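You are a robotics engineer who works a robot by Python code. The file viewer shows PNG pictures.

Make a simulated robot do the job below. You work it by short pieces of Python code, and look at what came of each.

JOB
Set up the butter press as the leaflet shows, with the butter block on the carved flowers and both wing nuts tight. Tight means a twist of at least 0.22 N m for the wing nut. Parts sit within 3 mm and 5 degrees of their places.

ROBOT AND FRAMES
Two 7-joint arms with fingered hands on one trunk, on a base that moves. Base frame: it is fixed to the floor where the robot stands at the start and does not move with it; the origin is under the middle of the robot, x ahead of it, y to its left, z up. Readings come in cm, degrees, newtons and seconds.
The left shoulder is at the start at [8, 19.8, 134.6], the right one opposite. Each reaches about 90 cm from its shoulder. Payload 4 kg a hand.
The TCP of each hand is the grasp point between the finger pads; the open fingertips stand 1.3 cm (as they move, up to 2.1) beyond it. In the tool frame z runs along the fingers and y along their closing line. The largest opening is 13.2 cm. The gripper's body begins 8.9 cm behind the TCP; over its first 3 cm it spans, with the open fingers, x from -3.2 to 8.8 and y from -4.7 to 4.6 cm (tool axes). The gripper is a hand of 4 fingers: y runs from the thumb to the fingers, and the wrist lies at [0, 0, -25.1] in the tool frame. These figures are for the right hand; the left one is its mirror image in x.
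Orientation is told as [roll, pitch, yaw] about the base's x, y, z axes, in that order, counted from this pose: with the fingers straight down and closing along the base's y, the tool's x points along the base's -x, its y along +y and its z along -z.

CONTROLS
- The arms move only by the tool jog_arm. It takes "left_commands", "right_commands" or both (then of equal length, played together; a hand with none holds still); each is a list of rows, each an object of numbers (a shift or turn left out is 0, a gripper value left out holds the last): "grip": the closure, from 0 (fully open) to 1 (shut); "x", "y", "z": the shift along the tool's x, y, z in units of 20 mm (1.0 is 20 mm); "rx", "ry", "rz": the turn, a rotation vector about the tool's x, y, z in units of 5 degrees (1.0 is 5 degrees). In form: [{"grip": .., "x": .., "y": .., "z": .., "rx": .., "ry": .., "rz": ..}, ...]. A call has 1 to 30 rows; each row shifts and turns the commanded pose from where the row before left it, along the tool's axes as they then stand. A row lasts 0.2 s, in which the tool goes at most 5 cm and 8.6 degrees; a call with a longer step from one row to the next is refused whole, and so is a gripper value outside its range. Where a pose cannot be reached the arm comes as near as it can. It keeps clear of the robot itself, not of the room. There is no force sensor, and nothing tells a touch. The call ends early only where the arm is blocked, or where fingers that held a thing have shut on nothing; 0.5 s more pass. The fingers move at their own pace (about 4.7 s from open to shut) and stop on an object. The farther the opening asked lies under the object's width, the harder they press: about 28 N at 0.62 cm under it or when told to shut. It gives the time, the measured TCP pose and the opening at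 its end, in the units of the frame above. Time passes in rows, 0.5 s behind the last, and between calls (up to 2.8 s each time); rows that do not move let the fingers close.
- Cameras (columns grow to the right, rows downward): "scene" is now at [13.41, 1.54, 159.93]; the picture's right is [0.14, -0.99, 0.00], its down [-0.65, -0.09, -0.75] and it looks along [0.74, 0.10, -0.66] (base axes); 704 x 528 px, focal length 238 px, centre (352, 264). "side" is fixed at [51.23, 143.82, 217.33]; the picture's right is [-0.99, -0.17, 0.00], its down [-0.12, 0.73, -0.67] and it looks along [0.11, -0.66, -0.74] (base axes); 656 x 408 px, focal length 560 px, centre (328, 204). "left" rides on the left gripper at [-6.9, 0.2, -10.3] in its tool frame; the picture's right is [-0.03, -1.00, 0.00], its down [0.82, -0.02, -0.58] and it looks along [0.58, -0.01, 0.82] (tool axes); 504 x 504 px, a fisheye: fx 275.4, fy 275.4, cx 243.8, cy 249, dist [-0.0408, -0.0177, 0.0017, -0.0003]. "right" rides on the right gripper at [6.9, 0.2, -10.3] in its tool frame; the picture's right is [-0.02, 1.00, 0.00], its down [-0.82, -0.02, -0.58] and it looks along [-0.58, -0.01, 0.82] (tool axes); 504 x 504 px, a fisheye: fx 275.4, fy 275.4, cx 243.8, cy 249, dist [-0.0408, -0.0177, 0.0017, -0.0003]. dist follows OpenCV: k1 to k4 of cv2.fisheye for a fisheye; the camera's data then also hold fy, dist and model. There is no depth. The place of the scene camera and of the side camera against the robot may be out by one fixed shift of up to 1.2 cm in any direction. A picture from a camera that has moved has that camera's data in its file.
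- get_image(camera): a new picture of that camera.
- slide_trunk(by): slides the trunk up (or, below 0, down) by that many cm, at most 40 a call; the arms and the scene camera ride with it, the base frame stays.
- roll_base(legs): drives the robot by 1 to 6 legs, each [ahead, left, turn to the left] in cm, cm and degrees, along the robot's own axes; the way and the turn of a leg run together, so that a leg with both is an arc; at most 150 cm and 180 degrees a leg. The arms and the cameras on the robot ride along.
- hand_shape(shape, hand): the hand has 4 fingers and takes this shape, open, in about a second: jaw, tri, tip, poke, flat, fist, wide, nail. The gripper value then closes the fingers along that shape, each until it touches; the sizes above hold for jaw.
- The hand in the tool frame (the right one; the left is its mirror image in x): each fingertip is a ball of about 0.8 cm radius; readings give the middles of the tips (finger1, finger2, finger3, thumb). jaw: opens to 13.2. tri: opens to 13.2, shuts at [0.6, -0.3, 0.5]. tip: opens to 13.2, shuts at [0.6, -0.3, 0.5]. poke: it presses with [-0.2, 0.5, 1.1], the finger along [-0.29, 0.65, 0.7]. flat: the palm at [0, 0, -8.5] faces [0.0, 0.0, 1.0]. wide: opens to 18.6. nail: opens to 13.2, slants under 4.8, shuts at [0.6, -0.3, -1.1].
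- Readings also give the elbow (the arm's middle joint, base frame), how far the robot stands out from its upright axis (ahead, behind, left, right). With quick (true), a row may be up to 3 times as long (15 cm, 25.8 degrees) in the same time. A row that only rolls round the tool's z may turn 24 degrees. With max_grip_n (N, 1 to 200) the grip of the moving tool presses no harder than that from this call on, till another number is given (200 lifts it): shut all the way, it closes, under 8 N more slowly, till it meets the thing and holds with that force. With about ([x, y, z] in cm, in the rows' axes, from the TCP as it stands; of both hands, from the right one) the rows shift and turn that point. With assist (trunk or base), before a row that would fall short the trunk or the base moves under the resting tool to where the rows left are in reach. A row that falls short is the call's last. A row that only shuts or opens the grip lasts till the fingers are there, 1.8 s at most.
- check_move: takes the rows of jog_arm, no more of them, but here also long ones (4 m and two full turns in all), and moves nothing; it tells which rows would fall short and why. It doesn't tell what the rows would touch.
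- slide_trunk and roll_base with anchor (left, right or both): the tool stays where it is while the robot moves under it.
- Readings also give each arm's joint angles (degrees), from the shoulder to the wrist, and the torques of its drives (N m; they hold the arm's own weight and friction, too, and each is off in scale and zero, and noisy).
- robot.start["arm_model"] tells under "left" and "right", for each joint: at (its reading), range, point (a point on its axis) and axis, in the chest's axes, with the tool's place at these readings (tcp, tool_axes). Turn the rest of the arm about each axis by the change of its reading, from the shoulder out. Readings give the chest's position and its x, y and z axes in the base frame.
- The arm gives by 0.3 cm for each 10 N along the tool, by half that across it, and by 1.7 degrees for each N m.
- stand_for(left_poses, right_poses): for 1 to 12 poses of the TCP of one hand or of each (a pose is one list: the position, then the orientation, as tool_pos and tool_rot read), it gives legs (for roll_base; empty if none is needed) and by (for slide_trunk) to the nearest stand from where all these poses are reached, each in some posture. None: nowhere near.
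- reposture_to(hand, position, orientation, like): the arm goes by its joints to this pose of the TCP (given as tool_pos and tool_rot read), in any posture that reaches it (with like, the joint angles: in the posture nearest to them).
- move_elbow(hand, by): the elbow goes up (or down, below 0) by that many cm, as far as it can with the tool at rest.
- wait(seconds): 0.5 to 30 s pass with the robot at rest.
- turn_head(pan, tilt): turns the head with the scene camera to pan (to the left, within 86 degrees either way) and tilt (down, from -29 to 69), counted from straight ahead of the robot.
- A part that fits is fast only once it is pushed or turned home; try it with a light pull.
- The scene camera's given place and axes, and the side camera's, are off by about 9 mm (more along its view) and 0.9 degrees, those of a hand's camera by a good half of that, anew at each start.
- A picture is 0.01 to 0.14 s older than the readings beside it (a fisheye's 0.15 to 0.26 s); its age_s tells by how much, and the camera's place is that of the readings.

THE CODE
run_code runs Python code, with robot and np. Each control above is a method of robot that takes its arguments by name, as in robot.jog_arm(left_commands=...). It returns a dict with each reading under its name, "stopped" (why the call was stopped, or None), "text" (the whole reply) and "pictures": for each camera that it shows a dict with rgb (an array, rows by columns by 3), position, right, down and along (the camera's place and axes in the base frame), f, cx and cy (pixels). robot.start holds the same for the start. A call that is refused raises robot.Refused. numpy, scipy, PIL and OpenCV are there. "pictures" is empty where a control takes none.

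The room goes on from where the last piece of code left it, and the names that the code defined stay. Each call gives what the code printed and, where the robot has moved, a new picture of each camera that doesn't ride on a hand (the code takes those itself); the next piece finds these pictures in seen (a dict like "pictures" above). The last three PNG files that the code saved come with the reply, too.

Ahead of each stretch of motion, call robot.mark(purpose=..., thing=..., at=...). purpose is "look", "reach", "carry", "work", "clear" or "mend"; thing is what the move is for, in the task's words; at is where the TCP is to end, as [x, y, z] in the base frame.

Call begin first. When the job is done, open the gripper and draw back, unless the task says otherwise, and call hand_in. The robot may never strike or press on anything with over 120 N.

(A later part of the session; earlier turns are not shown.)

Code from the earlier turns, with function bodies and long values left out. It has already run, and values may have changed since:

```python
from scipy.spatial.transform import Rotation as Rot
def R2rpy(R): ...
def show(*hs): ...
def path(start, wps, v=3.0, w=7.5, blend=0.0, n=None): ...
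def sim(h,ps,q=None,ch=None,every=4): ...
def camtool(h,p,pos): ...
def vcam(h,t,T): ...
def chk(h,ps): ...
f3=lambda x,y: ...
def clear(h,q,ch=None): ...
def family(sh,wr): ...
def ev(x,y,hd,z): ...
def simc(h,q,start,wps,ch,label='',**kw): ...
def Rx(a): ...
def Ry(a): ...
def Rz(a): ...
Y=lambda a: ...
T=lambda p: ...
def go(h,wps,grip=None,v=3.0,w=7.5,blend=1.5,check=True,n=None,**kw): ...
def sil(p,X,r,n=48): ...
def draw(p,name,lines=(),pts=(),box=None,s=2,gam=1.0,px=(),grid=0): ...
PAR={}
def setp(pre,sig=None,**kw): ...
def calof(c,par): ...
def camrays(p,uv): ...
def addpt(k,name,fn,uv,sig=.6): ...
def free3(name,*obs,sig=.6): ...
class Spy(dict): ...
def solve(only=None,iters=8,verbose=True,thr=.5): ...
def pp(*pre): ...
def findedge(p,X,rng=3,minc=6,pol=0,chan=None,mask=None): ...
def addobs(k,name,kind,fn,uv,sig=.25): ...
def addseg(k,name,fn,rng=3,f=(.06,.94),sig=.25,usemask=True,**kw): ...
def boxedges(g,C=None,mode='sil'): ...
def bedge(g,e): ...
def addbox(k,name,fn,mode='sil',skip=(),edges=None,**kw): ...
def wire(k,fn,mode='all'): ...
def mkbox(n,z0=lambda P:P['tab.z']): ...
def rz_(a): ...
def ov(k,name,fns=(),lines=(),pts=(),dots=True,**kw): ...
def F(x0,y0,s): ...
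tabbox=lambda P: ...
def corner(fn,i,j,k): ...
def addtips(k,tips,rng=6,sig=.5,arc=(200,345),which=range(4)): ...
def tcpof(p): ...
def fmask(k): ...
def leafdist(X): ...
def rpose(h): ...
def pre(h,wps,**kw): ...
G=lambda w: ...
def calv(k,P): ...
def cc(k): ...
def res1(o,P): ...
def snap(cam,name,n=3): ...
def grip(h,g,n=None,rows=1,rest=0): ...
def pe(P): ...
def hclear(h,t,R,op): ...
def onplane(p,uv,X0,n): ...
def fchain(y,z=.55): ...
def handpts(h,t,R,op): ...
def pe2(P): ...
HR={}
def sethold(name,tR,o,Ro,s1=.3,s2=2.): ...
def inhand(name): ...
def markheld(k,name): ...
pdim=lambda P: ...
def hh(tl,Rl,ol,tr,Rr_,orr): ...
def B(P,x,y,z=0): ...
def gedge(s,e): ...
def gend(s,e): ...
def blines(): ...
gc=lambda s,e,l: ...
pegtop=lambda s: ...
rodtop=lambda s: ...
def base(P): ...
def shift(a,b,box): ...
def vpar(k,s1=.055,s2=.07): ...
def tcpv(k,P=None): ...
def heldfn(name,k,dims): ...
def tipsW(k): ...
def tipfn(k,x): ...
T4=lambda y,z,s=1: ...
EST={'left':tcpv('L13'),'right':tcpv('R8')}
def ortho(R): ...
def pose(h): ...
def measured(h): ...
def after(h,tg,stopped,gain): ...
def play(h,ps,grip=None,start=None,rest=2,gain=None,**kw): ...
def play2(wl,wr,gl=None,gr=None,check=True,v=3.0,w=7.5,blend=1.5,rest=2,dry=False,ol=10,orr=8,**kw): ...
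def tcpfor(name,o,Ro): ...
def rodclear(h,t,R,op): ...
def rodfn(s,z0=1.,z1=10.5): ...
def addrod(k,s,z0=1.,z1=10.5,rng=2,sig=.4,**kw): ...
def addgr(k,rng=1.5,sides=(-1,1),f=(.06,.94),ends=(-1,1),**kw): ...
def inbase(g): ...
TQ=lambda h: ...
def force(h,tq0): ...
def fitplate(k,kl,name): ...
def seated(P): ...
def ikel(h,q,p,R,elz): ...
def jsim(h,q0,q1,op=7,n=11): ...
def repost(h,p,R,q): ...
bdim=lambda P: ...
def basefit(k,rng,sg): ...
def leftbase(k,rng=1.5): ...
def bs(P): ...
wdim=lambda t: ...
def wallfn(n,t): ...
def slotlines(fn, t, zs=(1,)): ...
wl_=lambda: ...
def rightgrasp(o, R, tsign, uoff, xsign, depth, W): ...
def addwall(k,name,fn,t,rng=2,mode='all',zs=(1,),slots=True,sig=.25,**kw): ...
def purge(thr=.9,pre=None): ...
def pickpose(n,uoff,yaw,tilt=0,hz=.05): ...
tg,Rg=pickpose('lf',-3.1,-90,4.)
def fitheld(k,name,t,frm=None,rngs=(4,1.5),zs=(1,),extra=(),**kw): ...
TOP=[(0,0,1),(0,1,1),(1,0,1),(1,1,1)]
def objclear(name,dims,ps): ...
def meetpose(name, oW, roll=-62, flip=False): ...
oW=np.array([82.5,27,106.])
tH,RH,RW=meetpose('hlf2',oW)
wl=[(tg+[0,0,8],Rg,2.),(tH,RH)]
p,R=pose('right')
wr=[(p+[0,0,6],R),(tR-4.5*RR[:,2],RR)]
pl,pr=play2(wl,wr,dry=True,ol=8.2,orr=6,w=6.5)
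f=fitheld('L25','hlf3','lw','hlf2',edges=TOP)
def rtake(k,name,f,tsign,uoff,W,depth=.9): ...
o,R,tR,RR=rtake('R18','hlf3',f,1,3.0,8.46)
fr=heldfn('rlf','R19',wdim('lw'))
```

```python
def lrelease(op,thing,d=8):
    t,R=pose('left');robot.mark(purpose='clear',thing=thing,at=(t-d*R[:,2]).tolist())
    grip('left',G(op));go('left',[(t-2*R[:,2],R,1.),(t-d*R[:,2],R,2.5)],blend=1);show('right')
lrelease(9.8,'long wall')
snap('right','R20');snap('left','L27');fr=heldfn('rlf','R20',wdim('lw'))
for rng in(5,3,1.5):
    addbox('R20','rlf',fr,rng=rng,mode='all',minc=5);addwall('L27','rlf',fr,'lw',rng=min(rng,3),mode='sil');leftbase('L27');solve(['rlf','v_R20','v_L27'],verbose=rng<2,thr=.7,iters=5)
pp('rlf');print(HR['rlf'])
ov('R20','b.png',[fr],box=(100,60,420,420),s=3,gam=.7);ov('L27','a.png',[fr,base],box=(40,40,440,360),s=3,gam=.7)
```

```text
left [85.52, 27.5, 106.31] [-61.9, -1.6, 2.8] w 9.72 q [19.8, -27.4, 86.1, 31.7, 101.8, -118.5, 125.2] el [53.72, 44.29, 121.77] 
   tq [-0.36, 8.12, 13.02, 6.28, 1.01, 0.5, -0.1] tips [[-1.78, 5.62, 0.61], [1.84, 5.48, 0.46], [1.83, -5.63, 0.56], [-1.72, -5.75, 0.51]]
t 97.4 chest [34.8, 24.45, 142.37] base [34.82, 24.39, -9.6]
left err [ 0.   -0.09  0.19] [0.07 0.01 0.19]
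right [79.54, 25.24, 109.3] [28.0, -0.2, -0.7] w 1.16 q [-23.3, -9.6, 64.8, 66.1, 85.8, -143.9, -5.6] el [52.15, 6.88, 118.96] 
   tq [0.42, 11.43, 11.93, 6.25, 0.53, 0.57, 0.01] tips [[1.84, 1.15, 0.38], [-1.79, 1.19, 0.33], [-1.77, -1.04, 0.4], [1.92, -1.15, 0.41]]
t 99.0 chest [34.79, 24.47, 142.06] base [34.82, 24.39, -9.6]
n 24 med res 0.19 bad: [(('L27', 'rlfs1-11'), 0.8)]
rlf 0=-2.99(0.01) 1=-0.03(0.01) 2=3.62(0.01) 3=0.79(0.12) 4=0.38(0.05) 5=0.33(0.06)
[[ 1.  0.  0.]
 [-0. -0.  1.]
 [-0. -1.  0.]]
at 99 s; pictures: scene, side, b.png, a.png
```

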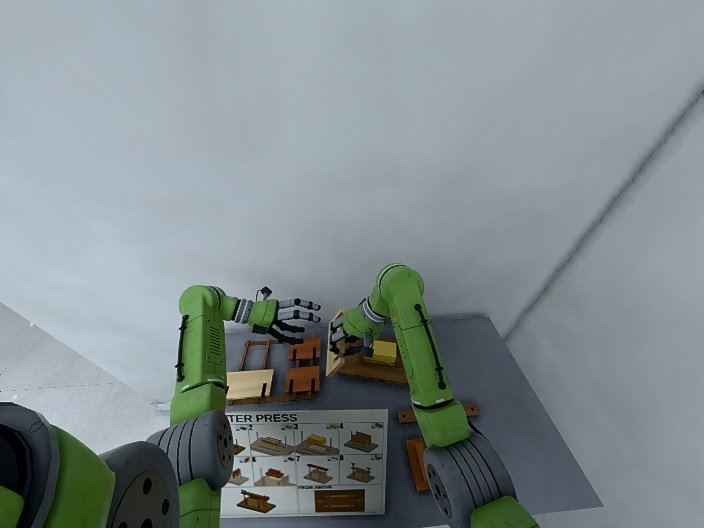

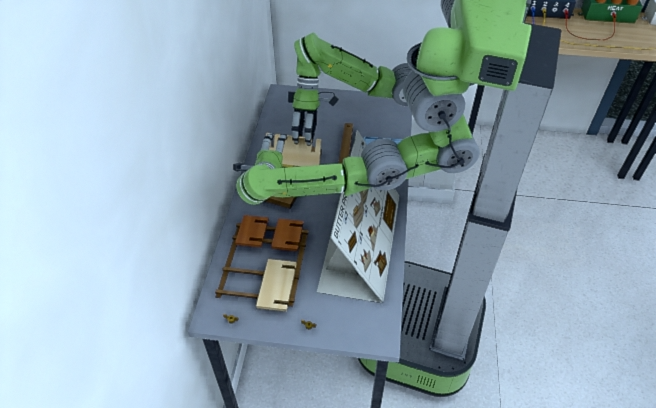

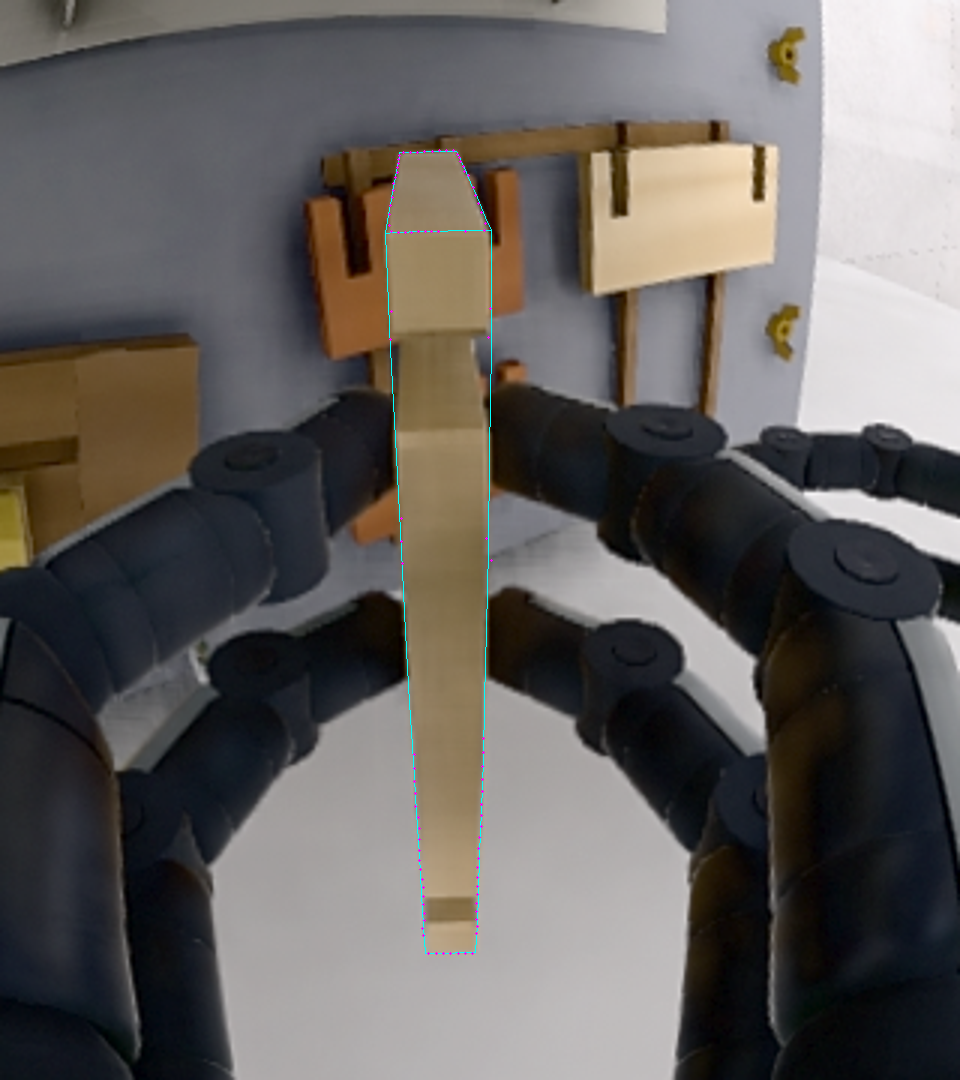

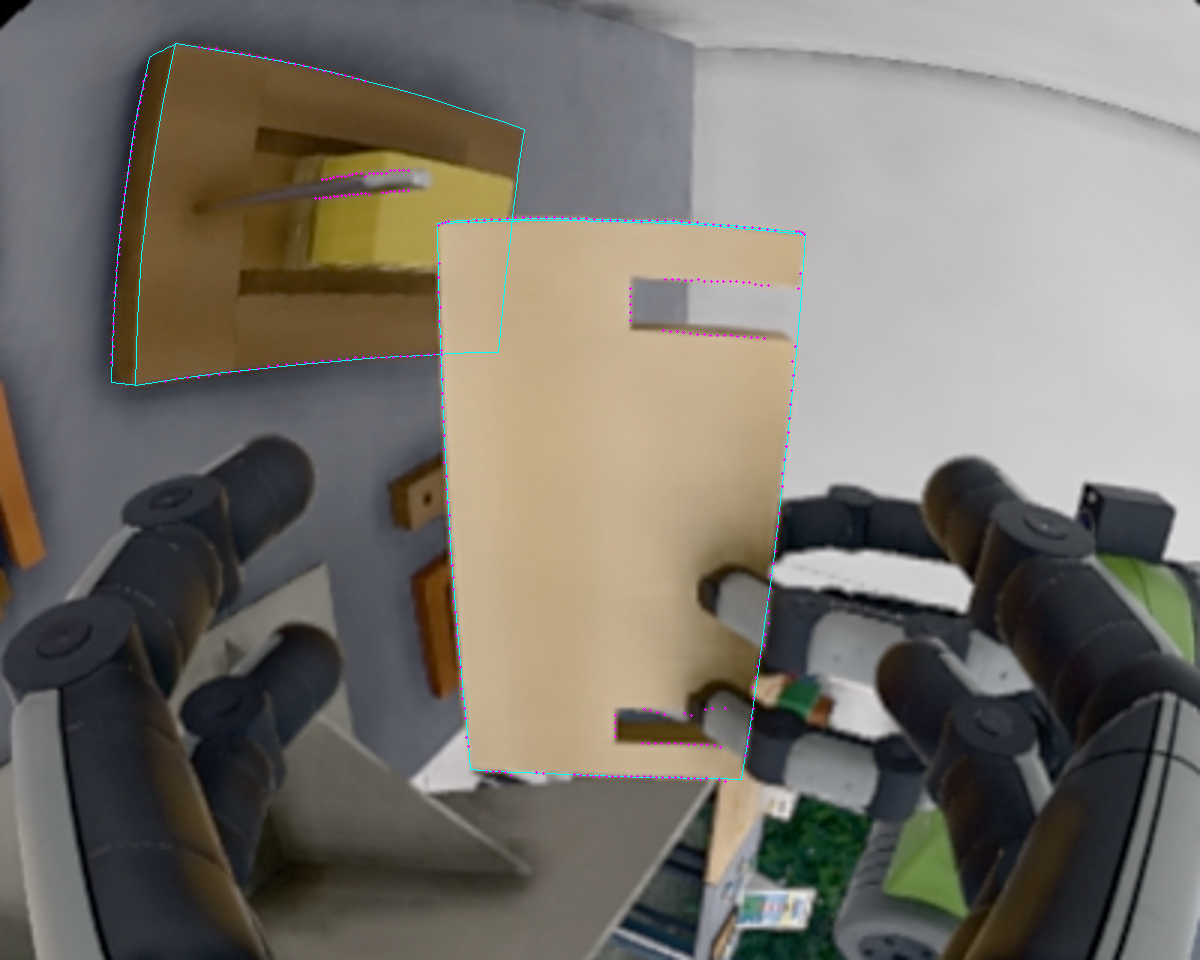

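```python
def lwpose(side,dx=0,dy=0,h=0,xs=-1,pitch=0):
    Rb_=rz_(PAR['base.a']);x=xs*Rb_[:,0];y=np.array([0,0,1.])
    return B(PAR,dx,side*(PAR['gr.off']+dy),PAR['lw.W']/2+h),Rot.from_rotvec(np.radians(pitch)*Rb_[:,1]).as_matrix()@np.c_[x,y,np.cross(x,y)]
def objhand(name,dims,ps,h,op):
    a,Ra=inhand(name);d=dims(PAR)/2;g=np.array([[x,y,z] for x in np.linspace(-1,1,9) for y in np.linspace(-1,1,5) for z in(-1,1)])*d;A,r=handpts(h,*pose(h),op)
    return round(min((np.linalg.norm(((g@Ra.T+a)@R.T+t)[:,None]-A[None],axis=2)-r).min() for t,R in ps),1)
t1,R1=tcpfor('rlf',*lwpose(-1,dy=.35,h=.8));print(t1,R2rpy(R1))
w=[([82,17,108],Rx(12)@Y(22)),(t1+[-1,.5,14],R1),(t1+[0,0,8],R1,2.5),(t1,R1,1.5)]
ps=path(pose('right'),w,blend=1.5,w=6.5);pre('right',w);print(objclear('rlf',wdim('lw'),ps),objhand('rlf',wdim('lw'),ps,'left',9.8),min(rodclear('right',*a,1) for a in ps))
robot.mark(purpose='carry',thing='long wall',at=(t1-[0,0,1.3]).tolist())
go('right',w,w=6.5);show('right')
snap('right','R21');snap('left','L28')
a,Ra=inhand('rlf');tt,R=tcpv('R21');sethold('rlf2',(tt,R),tt+R@a,R@Ra,.15,1.);fr=heldfn('rlf2','R21',wdim('lw'))
ov('R21','b.png',[fr,base,bs],lines=blines()[:8],box=(60,0,460,420),s=2.7,gam=.7);ov('L28','a.png',[fr,base],lines=blines(),box=(60,40,280,190),s=5,gam=.7)
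```

```text
[92.96  8.3  91.42] [ 0.79 -0.38 79.67]
right        20 q [ -14.   41.   -6.   60.   40. -117. -125.] maxerr 0.00 minclear 7.8 end 7.8 el [ 63.   6. 118.]
[9.4 2.7 7.4] 8.0 4.6996543644234166
right err [-0.03 -0.07  0.06] [-0.18  0.04 -0.34]
right [92.96, 8.32, 91.47] [0.8, -0.3, 79.4] w 1.16 q [-14.1, 39.1, -3.8, 58.4, 38.9, -115.7, -126.1] el [62.45, 5.32, 118.32] 
   tq [0.34, 18.04, 11.0, 6.72, 0.03, -0.05, 0.02] tips [[1.84, 1.15, 0.38], [-1.79, 1.19, 0.33], [-1.77, -1.04, 0.4], [1.92, -1.15, 0.41]]
t 103.9 chest [34.89, 24.37, 143.02] base [34.82, 24.39, -9.6]
at 104 s; pictures: scene, side, b.png, a.png
```

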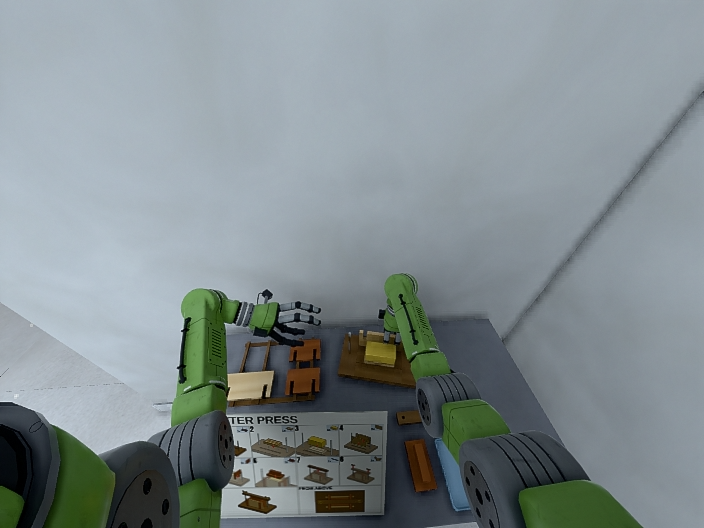

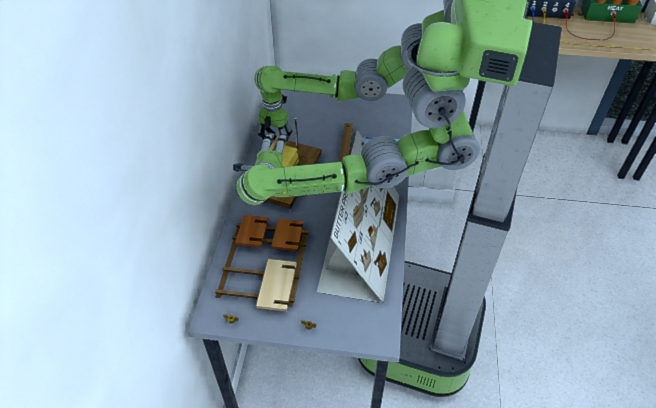

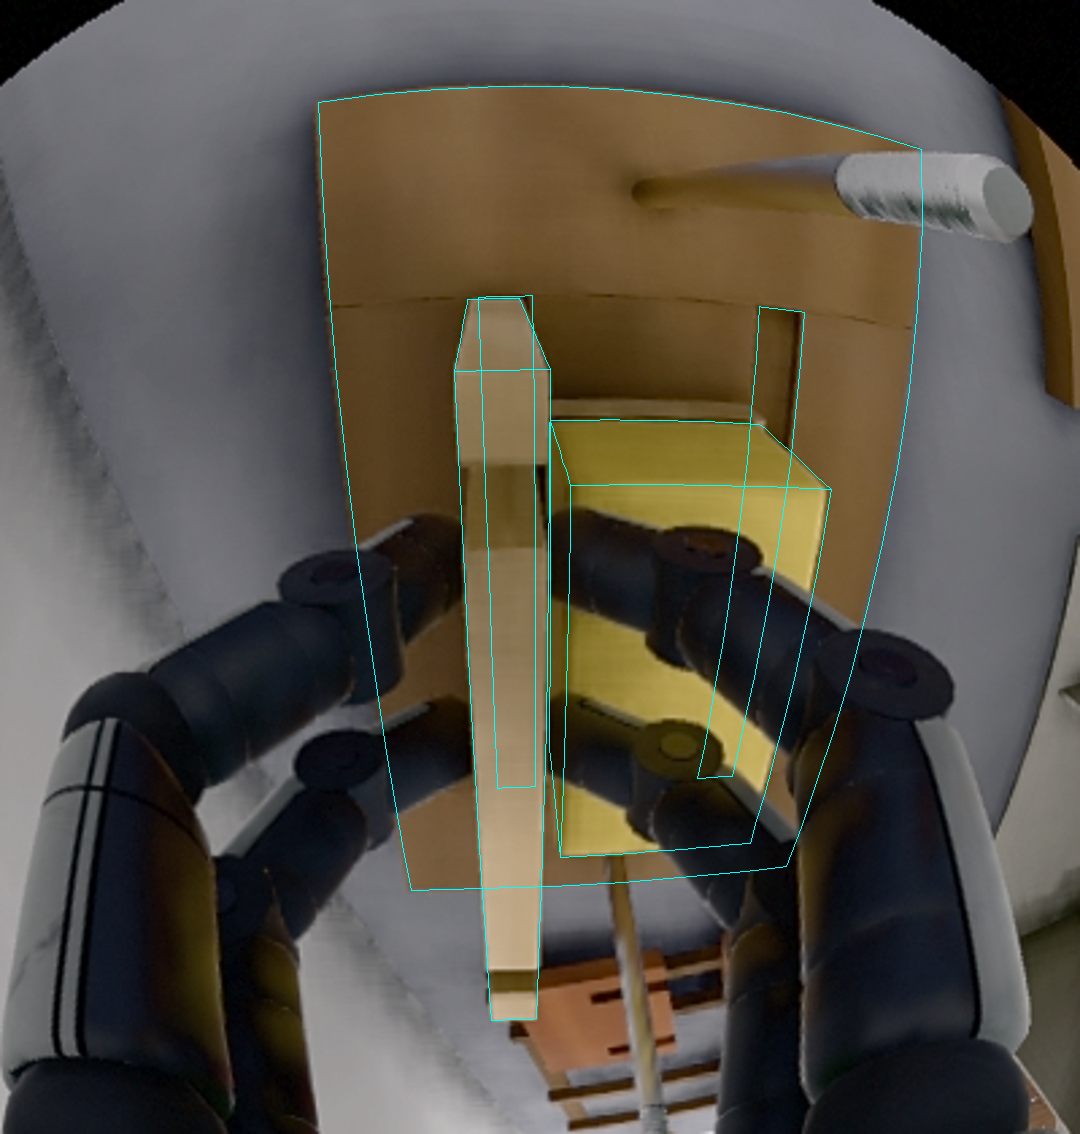

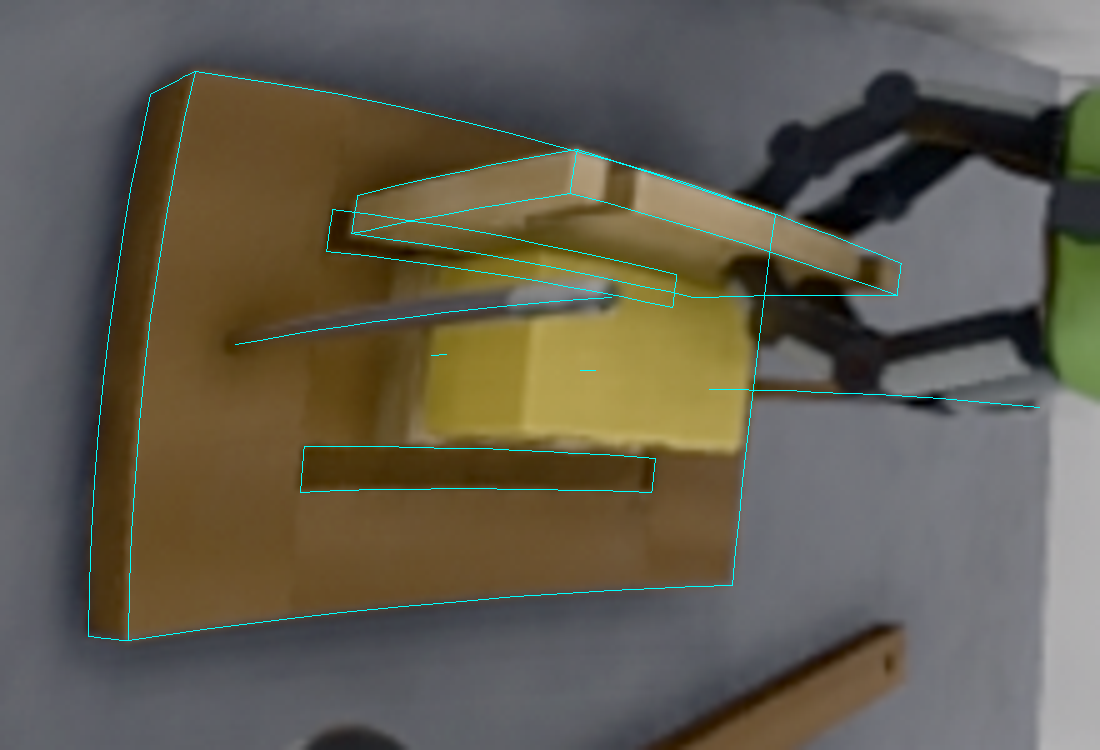

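```python
def wallrep(f):
    o,R,lo,hi=f(PAR);Rb_=rz_(PAR['base.a']);sy=np.sign(R[2,1])
    X=np.array([[s*hi[0],e*sy*hi[1],0] for e in(-1,1) for s in(-1,1)])@R.T+o;print('bottom ends, top ends (base frame)\n',(X-B(PAR,0,0))@Rb_)
def rbase(k,rng,sides=(1,),sg=-1):
    fr_=lambda a,b:(a,b) if sg>0 else (1-b,1-a)
    addgr(k,rng,f=fr_(.86,.98),ends=(sg,),sides=sides);addbox(k,'base',base,rng=rng,chan=(1,0,-1),edges=[(0,0,1),(0,1,1)],f=fr_(.6,.97));addbox(k,'base',base,rng=rng,chan=(1,0,-1),edges=[(1,0,1),(1,1,1)]);addrod(k,-sg,4,11,rng=rng)
addpt('R21','rt-1',rodtop(-1),F(60,0,2.7)(1006,200),1.)
for rng in(2.5,1.5):
    rbase('R21',rng);addbox('R21','rlf2',fr,rng=rng,mode='all',minc=5);addbox('R21','bs',bs,rng=rng,chan=(0,1,-1),edges=[(0,1,1),(1,1,1),(2,0,1),(1,0,0)],sig=.4)
    leftbase('L28');addgr('L28',sides=(1,));addgr('L28',sides=(-1,),f=(.9,.99),ends=(1,));addbox('L28','rlf2',fr,rng=1.5,mode='all',minc=5)
    solve(['rlf2','v_R21','v_L28','bs'],verbose=rng<2,thr=.6,iters=5)
wallrep(fr);purge(.9,['R21','L28']);solve(thr=1,iters=3);pp('rlf2','v_R21','rod','lw','gr','base');wallrep(fr)
ov('R21','b.png',[fr,base,bs],lines=blines()[:8],box=(160,20,460,220),s=4.5,gam=.7);ov('L28','a.png',[fr,base],lines=blines(),box=(100,50,260,150),s=8,gam=.7)
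```

```text
n 50 med res 0.20 bad: [(('R17', 'bs(0, 1, 1)'), 0.7), (('R17', 'bs(1, 0, 0)'), 0.8), (('R17', 'bs(2, 0, 1)'), 0.7), (('R21', 'rt-1'), 0.8), (('L28', 'rlf2(1, 1, 1)'), 0.7)]
bottom ends, top ends (base frame)
 [[ 7.96 -3.83  0.8 ]
 [-8.15 -3.76  0.87]
 [ 8.   -3.93  9.26]
 [-8.12 -3.86  9.34]]
n 757 med res 0.15 bad: []
rlf2 0=-3.02(0.01) 1=0.00(0.01) 2=3.63(0.02) 3=-0.59(0.09) 4=0.05(0.06) 5=-0.06(0.05)
v_R21 0=0.03(0.02) 1=0.01(0.03) 2=0.08(0.02) 3=-0.08(0.05) 4=0.15(0.05) 5=-0.04(0.04)
rod s=10.97(0.02) r=0.36(0.00) h=13.77(0.03)
lw L=16.16(0.02) W=8.48(0.01) H=1.19(0.00) s=6.08(0.01) sw=1.28(0.01) sd=3.98(0.01)
gr off=3.62(0.00) w=1.33(0.00) L=16.31(0.02) d=0.60(0.30)
base x=89.59(0.02) y=12.00(0.02) a=79.35(0.03) L=27.85(0.02) W=15.94(0.01) H=2.87(0.03) f=0.47(0.04)
bottom ends, top ends (base frame)
 [[ 7.99 -3.83  0.79]
 [-8.17 -3.76  0.87]
 [ 8.02 -3.93  9.27]
 [-8.13 -3.86  9.35]]
at 104 s; pictures: b.png, a.png
```

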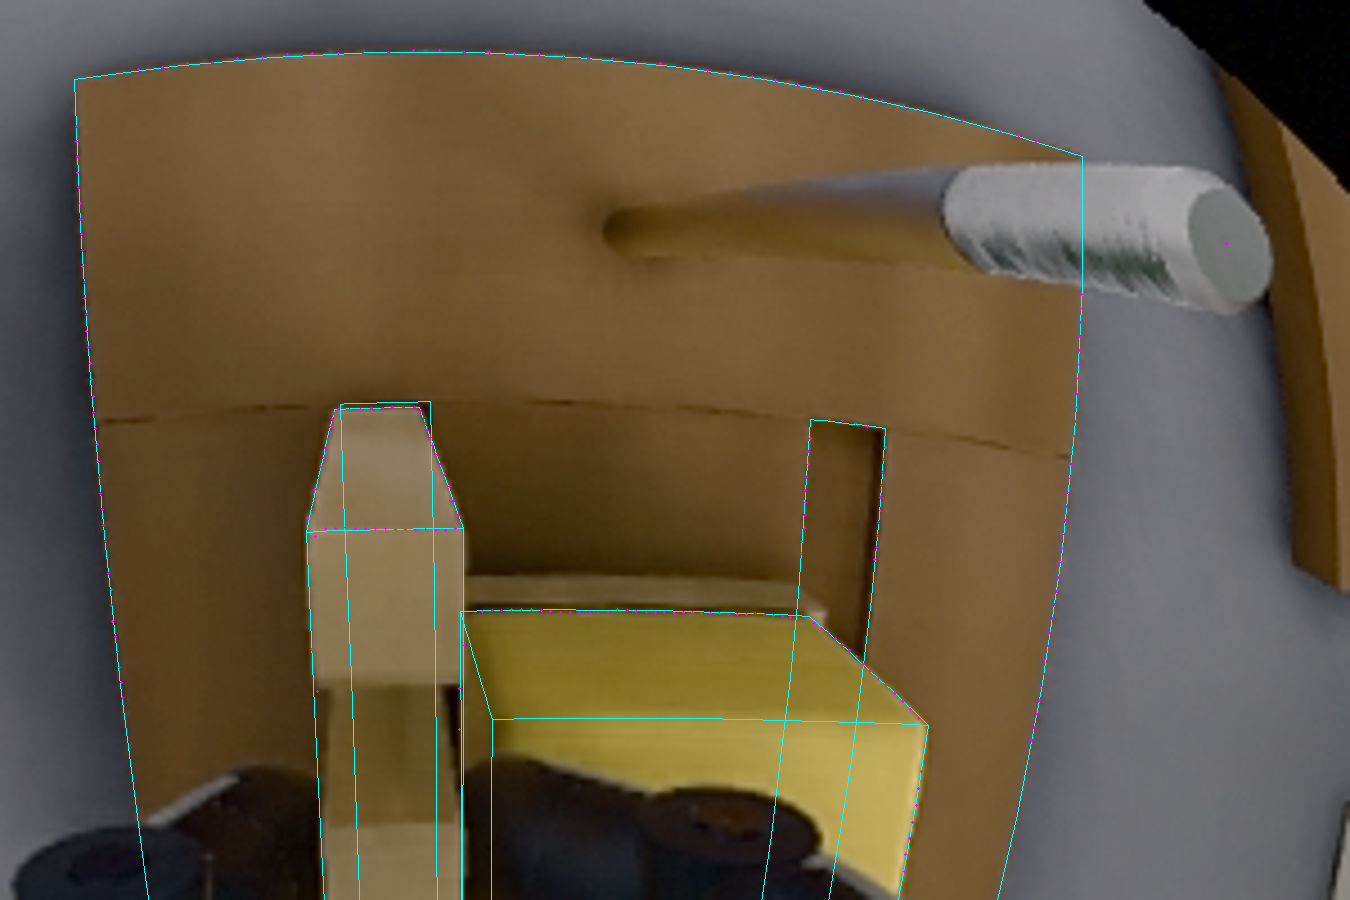

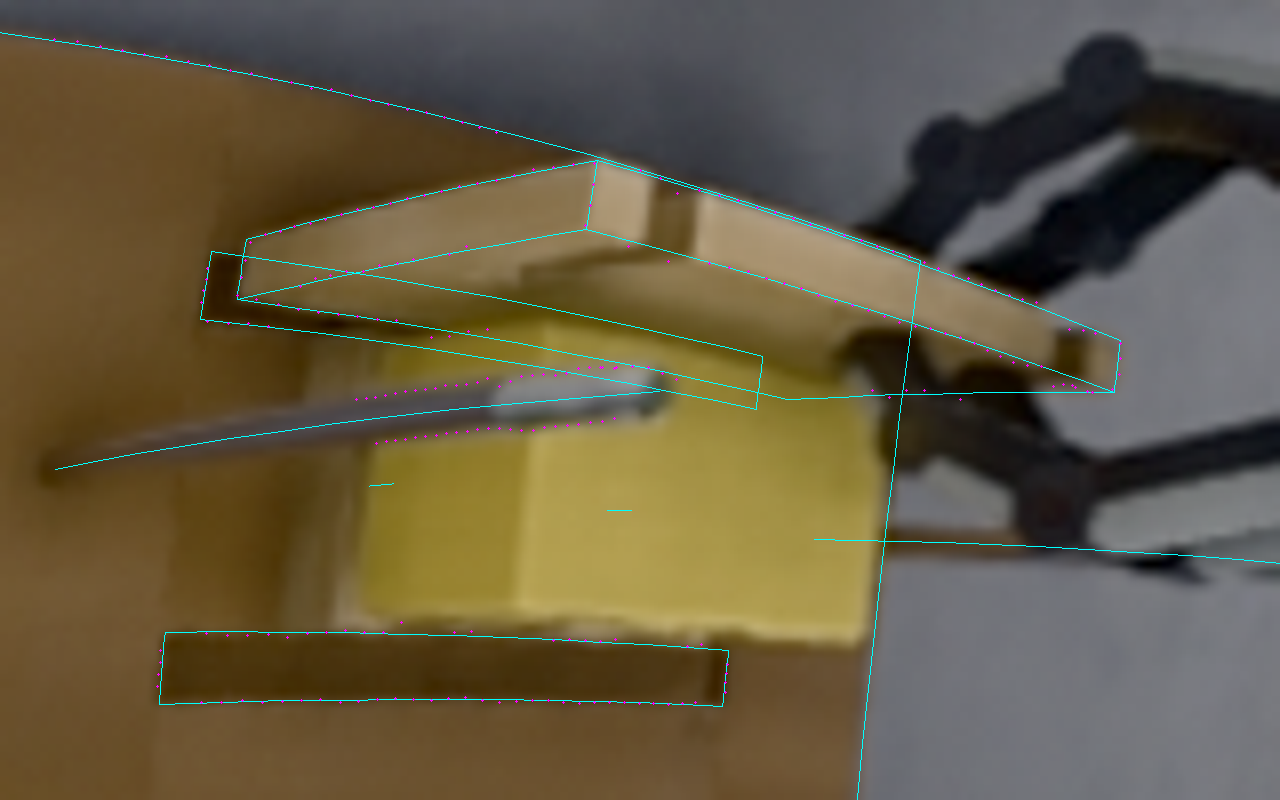

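```python
NV=[30]
def lookwall(name,t,frm=None,rsides=(1,),lfull=(1,),lend=(-1,),rngs=(2.5,1.5),extra=None,s1=.1,s2=.7):
    NV[0]+=1;k,kl='R%d'%NV[0],'L%d'%NV[0];snap('right',k);snap('left',kl)
    if frm: a,Ra=inhand(frm);tt,R=tcpv(k);sethold(name,(tt,R),tt+R@a,R@Ra,s1,s2)
    fr=heldfn(name,k,wdim(t))
    for rng in rngs:
        rbase(k,max(rng,1.5),sides=rsides);addbox(k,name,fr,rng=rng,mode='all',minc=5)
        leftbase(kl);addgr(kl,sides=lfull);addgr(kl,sides=lend,f=(.9,.99),ends=(1,));addbox(kl,name,fr,rng=min(rng,2),mode='all',minc=5)
        if extra: extra(k,kl,rng)
        solve([name,'v_'+k,'v_'+kl],verbose=rng==rngs[-1],thr=.7,iters=5)
    pp(name);wallrep(fr);return k,kl,fr
EST['right']=tcpv('R21');t1,R1=tcpfor('rlf2',*lwpose(-1,h=.2));tq0=TQ('right')
go('right',[(t1,R1)],n=3)
k,kl,fr=lookwall('rlf2','lw',lend=())
ov(k,'b.png',[fr,base],lines=blines()[:8],box=(160,20,460,220),s=4.5,gam=.7);ov(kl,'a.png',[fr,base],lines=blines(),box=(100,50,260,150),s=8,gam=.7)
```

```text
right err [ 0.12  0.   -0.  ] [ 0.05 -0.25  0.2 ]
n 49 med res 0.17 bad: [(('L31', 'rlf2(2, 0, 0)'), 1.0)]
rlf2 0=-3.02(0.00) 1=0.00(0.00) 2=3.63(0.01) 3=-0.58(0.06) 4=0.03(0.04) 5=-0.05(0.03)
bottom ends, top ends (base frame)
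 [[ 8.17 -3.66  0.2 ]
 [-7.99 -3.72  0.16]
 [ 8.15 -3.63  8.68]
 [-8.01 -3.69  8.64]]
at 105 s; pictures: scene, side, b.png, a.png
```

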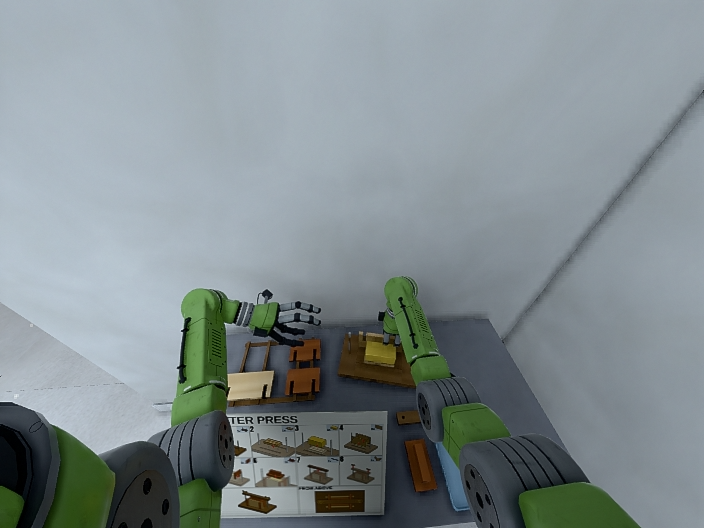

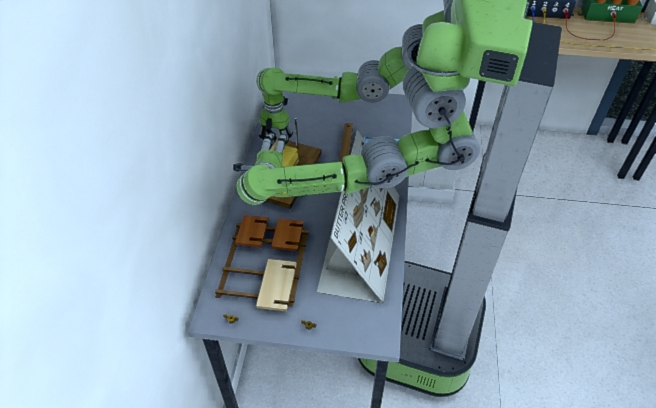

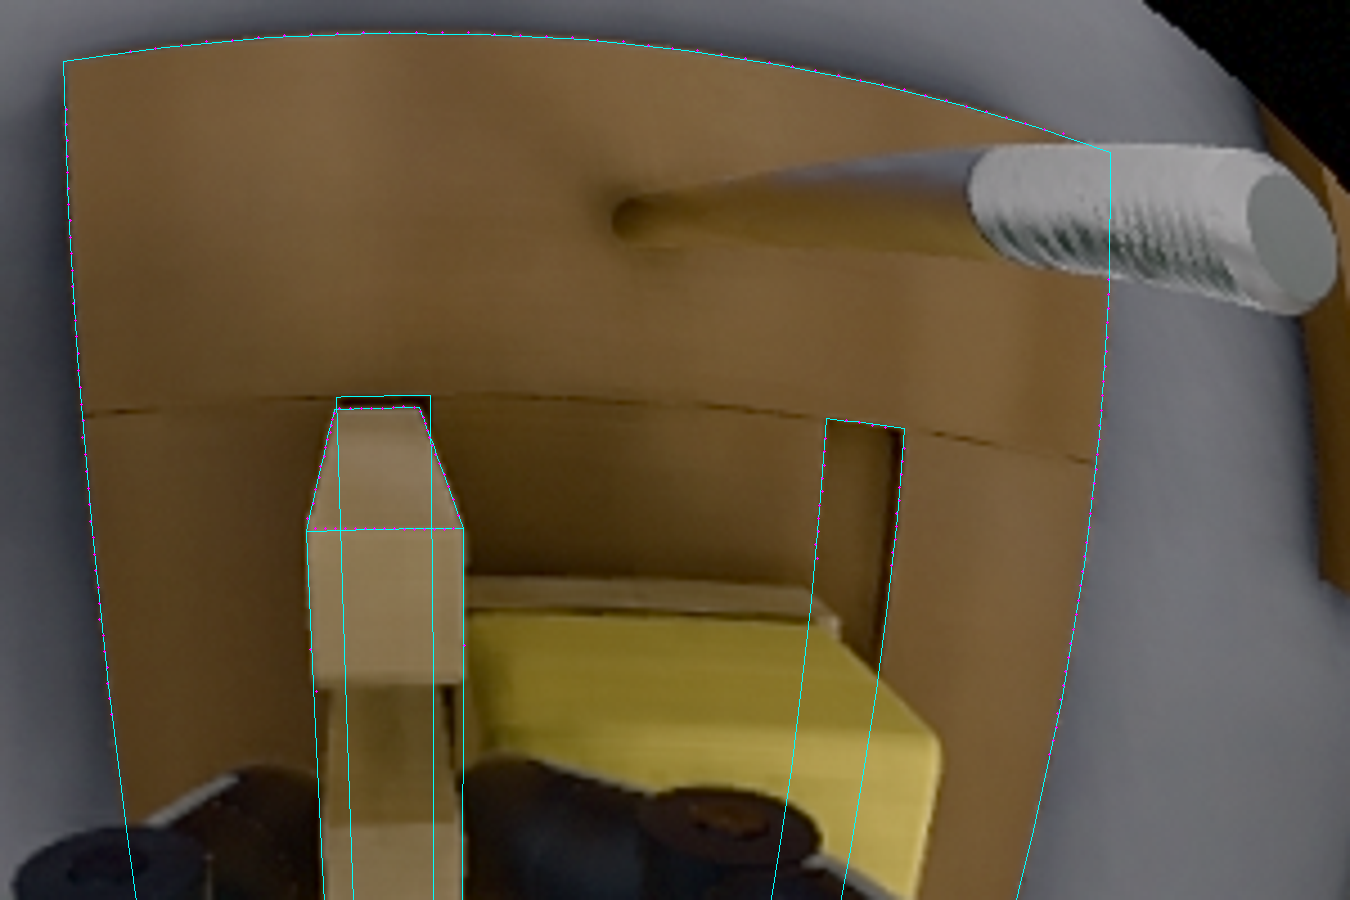

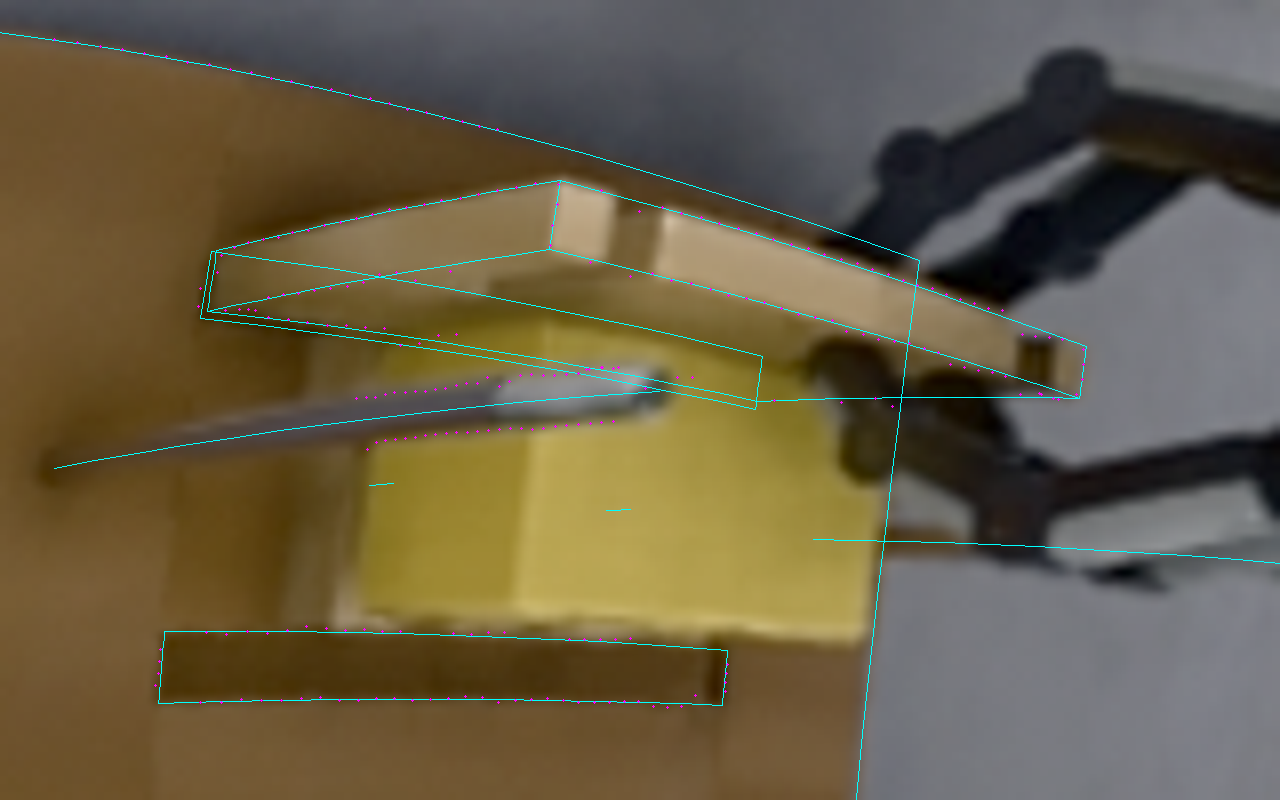

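```python
def blendest(h,k,g):
    t,R=tcpv(k);p,Q_=pose(h);EST[h]=(p+g*(t-p),Rot.from_rotvec(g*Rot.from_matrix(R@Q_.T).as_rotvec()).as_matrix()@Q_)
blendest('right',k,.85);t1,R1=tcpfor('rlf2',*lwpose(-1,h=.12));tq0=TQ('right')
play('right',[(t1,R1),(t1-[0,0,.08],R1),(t1-[0,0,.2],R1),(t1-[0,0,.35],R1),(t1-[0,0,.52],R1)]);print(force('right',tq0));show('right')
k,kl,fr=lookwall('rlf3','lw','rlf2',lend=(),rngs=(6,3,1.5),s1=.2,s2=1.5)
ov(k,'b.png',[fr,base],lines=blines()[:8],box=(60,0,460,420),s=2.7,gam=.7);ov(kl,'a.png',[fr,base],lines=blines(),box=(100,50,260,150),s=8,gam=.7)
```

```text
right err [-0.   -0.08  0.15] [ 0.11 -0.24  0.22]
[-0.37  0.04  0.43]
right [92.68, 8.27, 90.39] [0.0, -0.5, 79.9] w 1.16 q [-14.1, 37.8, -4.2, 59.1, 37.6, -112.9, -128.0] el [61.83, 5.5, 117.84] 
   tq [0.37, 17.68, 10.8, 6.65, 0.01, 0.02, 0.03] tips [[1.84, 1.15, 0.38], [-1.79, 1.19, 0.33], [-1.77, -1.04, 0.4], [1.92, -1.15, 0.41]]
t 106.5 chest [34.87, 24.38, 143.02] base [34.82, 24.39, -9.6]
n 34 med res 0.15 bad: [(('R32', 'rod11'), 0.7), (('L32', 'rlf3(1, 1, 1)'), 1.0)]
rlf3 0=-3.03(0.01) 1=0.01(0.01) 2=3.65(0.01) 3=-0.03(0.09) 4=-0.09(0.06) 5=-0.02(0.05)
bottom ends, top ends (base frame)
 [[ 8.11 -3.56 -0.3 ]
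 [-8.05 -3.62 -0.37]
 [ 8.07 -3.54  8.18]
 [-8.09 -3.6   8.11]]
at 107 s; pictures: scene, side, b.png, a.png
```

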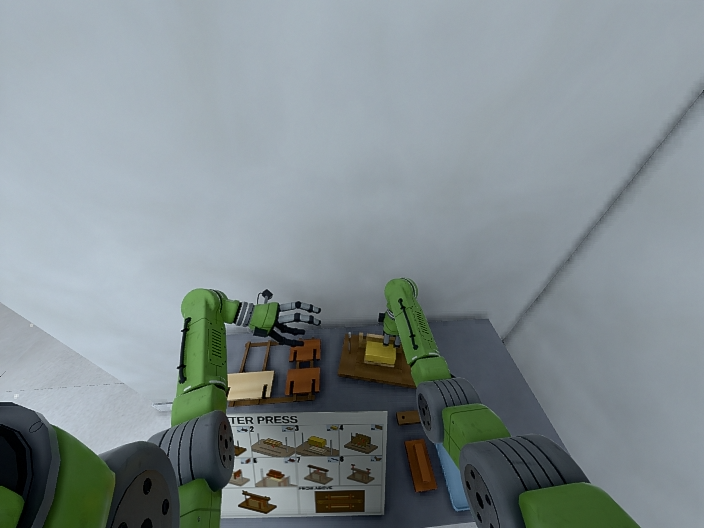

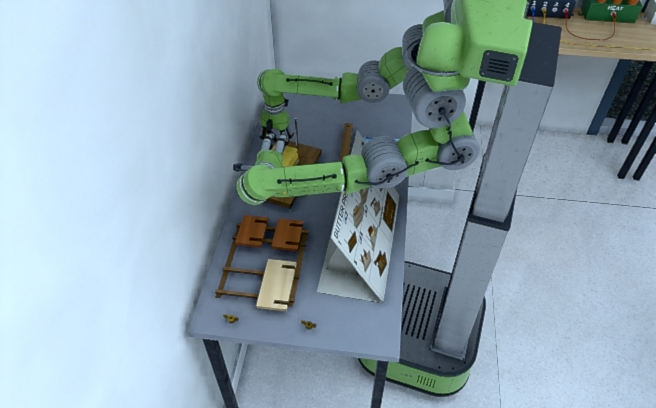

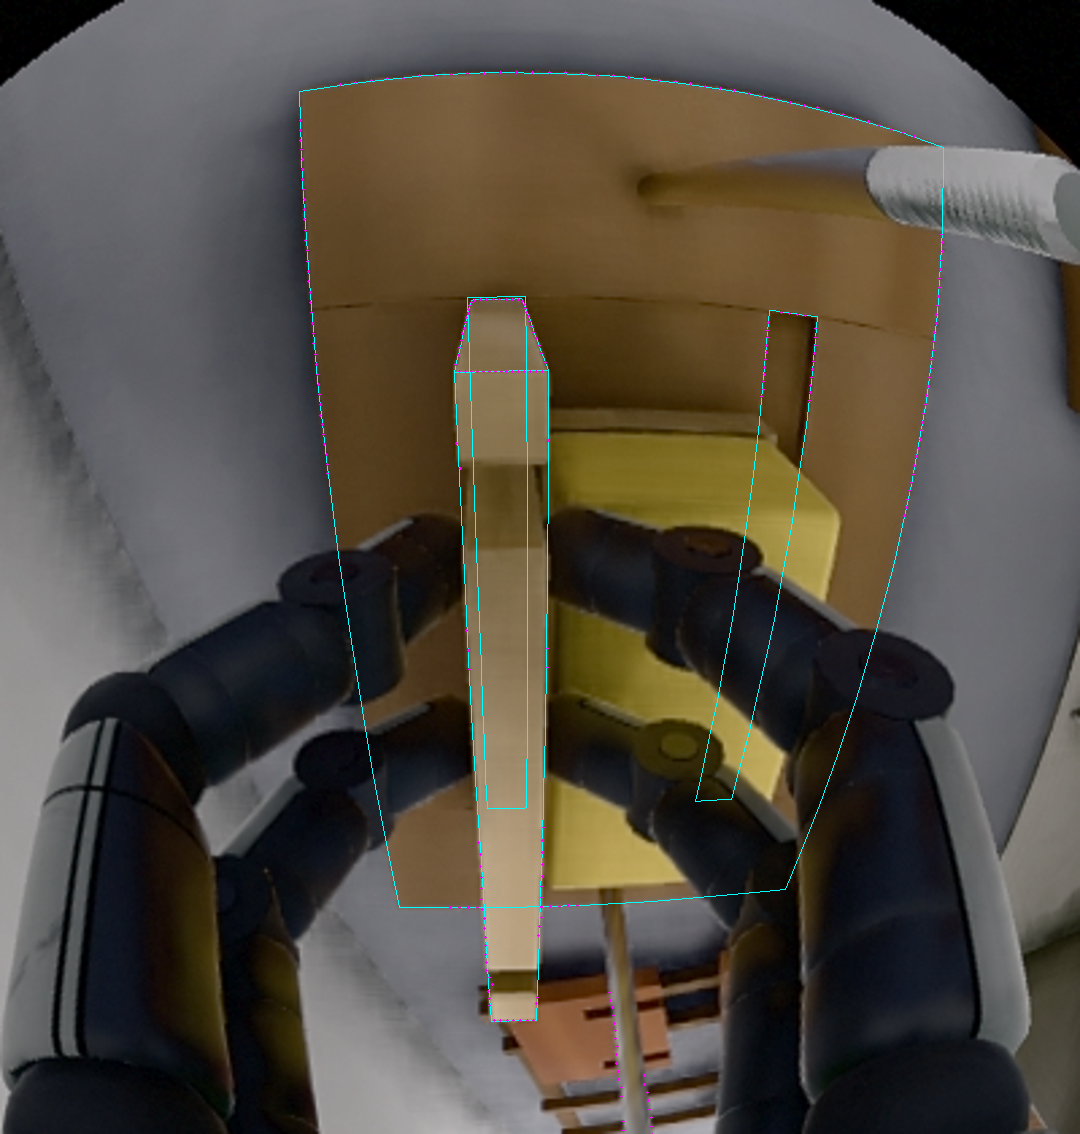

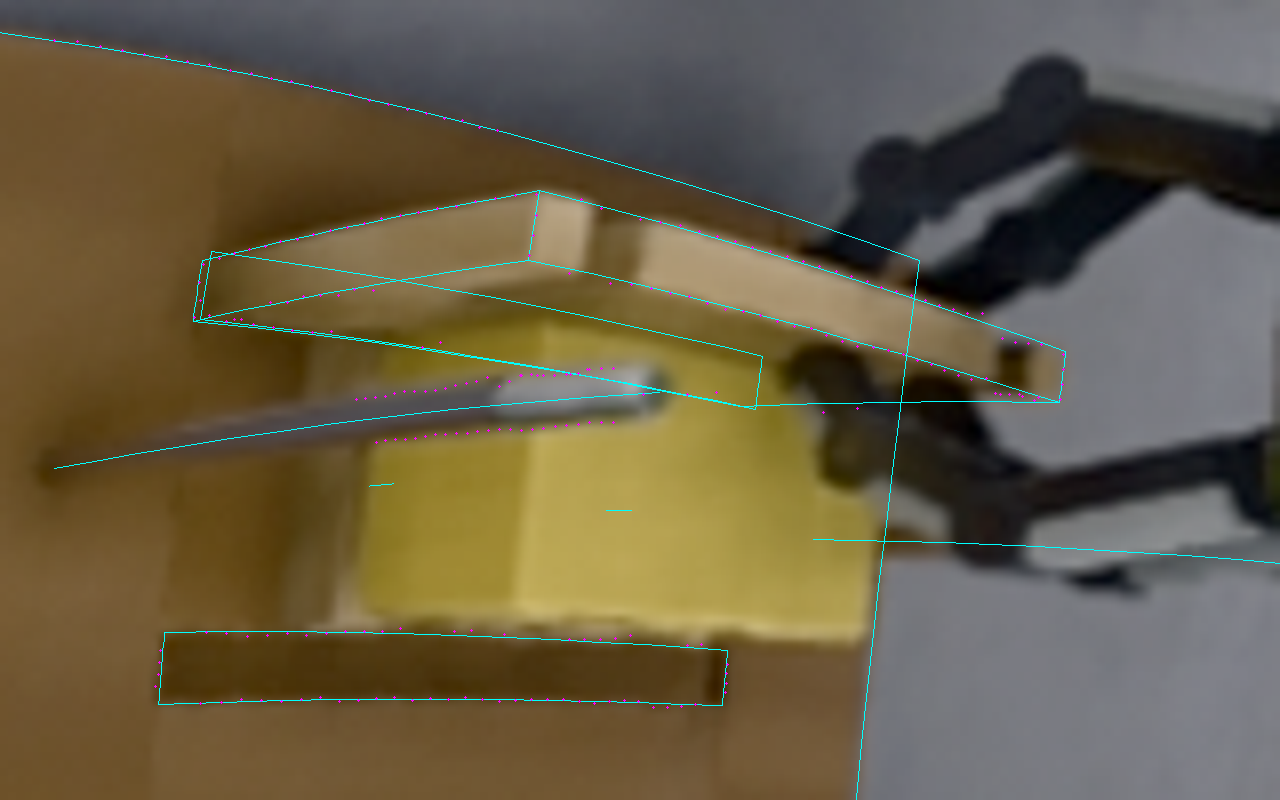

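```python
t,R=pose('right');robot.mark(purpose='work',thing='long wall',at=(t-[0,0,.2]).tolist())
go('right',[(t-[0,0,.5],R)],v=.15);print(force('right',tq0));show('right')
k,kl,fr=lookwall('rlf4','lw','rlf3',lend=(),rngs=(5,2.5,1.5),s1=.2,s2=1.5)
```

```text
right err [ 0.06 -0.11  0.42] [-0.06 -0.21 -0.06]
[-0.06 -0.04 -6.39]
right [92.68, 8.21, 90.17] [0.0, -0.4, 79.6] w 1.19 q [-14.2, 38.5, -4.5, 57.9, 36.9, -111.7, -128.4] el [61.94, 5.42, 117.91] 
   tq [0.65, 14.69, 7.86, 4.51, 0.0, 0.04, 0.02] tips [[1.84, 1.15, 0.38], [-1.79, 1.19, 0.33], [-1.77, -1.04, 0.4], [1.92, -1.15, 0.41]]
t 107.8 chest [34.85, 24.47, 143.09] base [34.82, 24.39, -9.6]
n 33 med res 0.14 bad: [(('L33', 'rlf4(2, 0, 0)'), 1.2)]
rlf4 0=-3.02(0.01) 1=0.02(0.01) 2=3.60(0.01) 3=-0.16(0.09) 4=0.02(0.06) 5=0.02(0.05)
bottom ends, top ends (base frame)
 [[ 8.1  -3.64 -0.5 ]
 [-8.06 -3.66 -0.53]
 [ 8.08 -3.65  7.98]
 [-8.08 -3.66  7.95]]
at 108 s; pictures: scene, side
```

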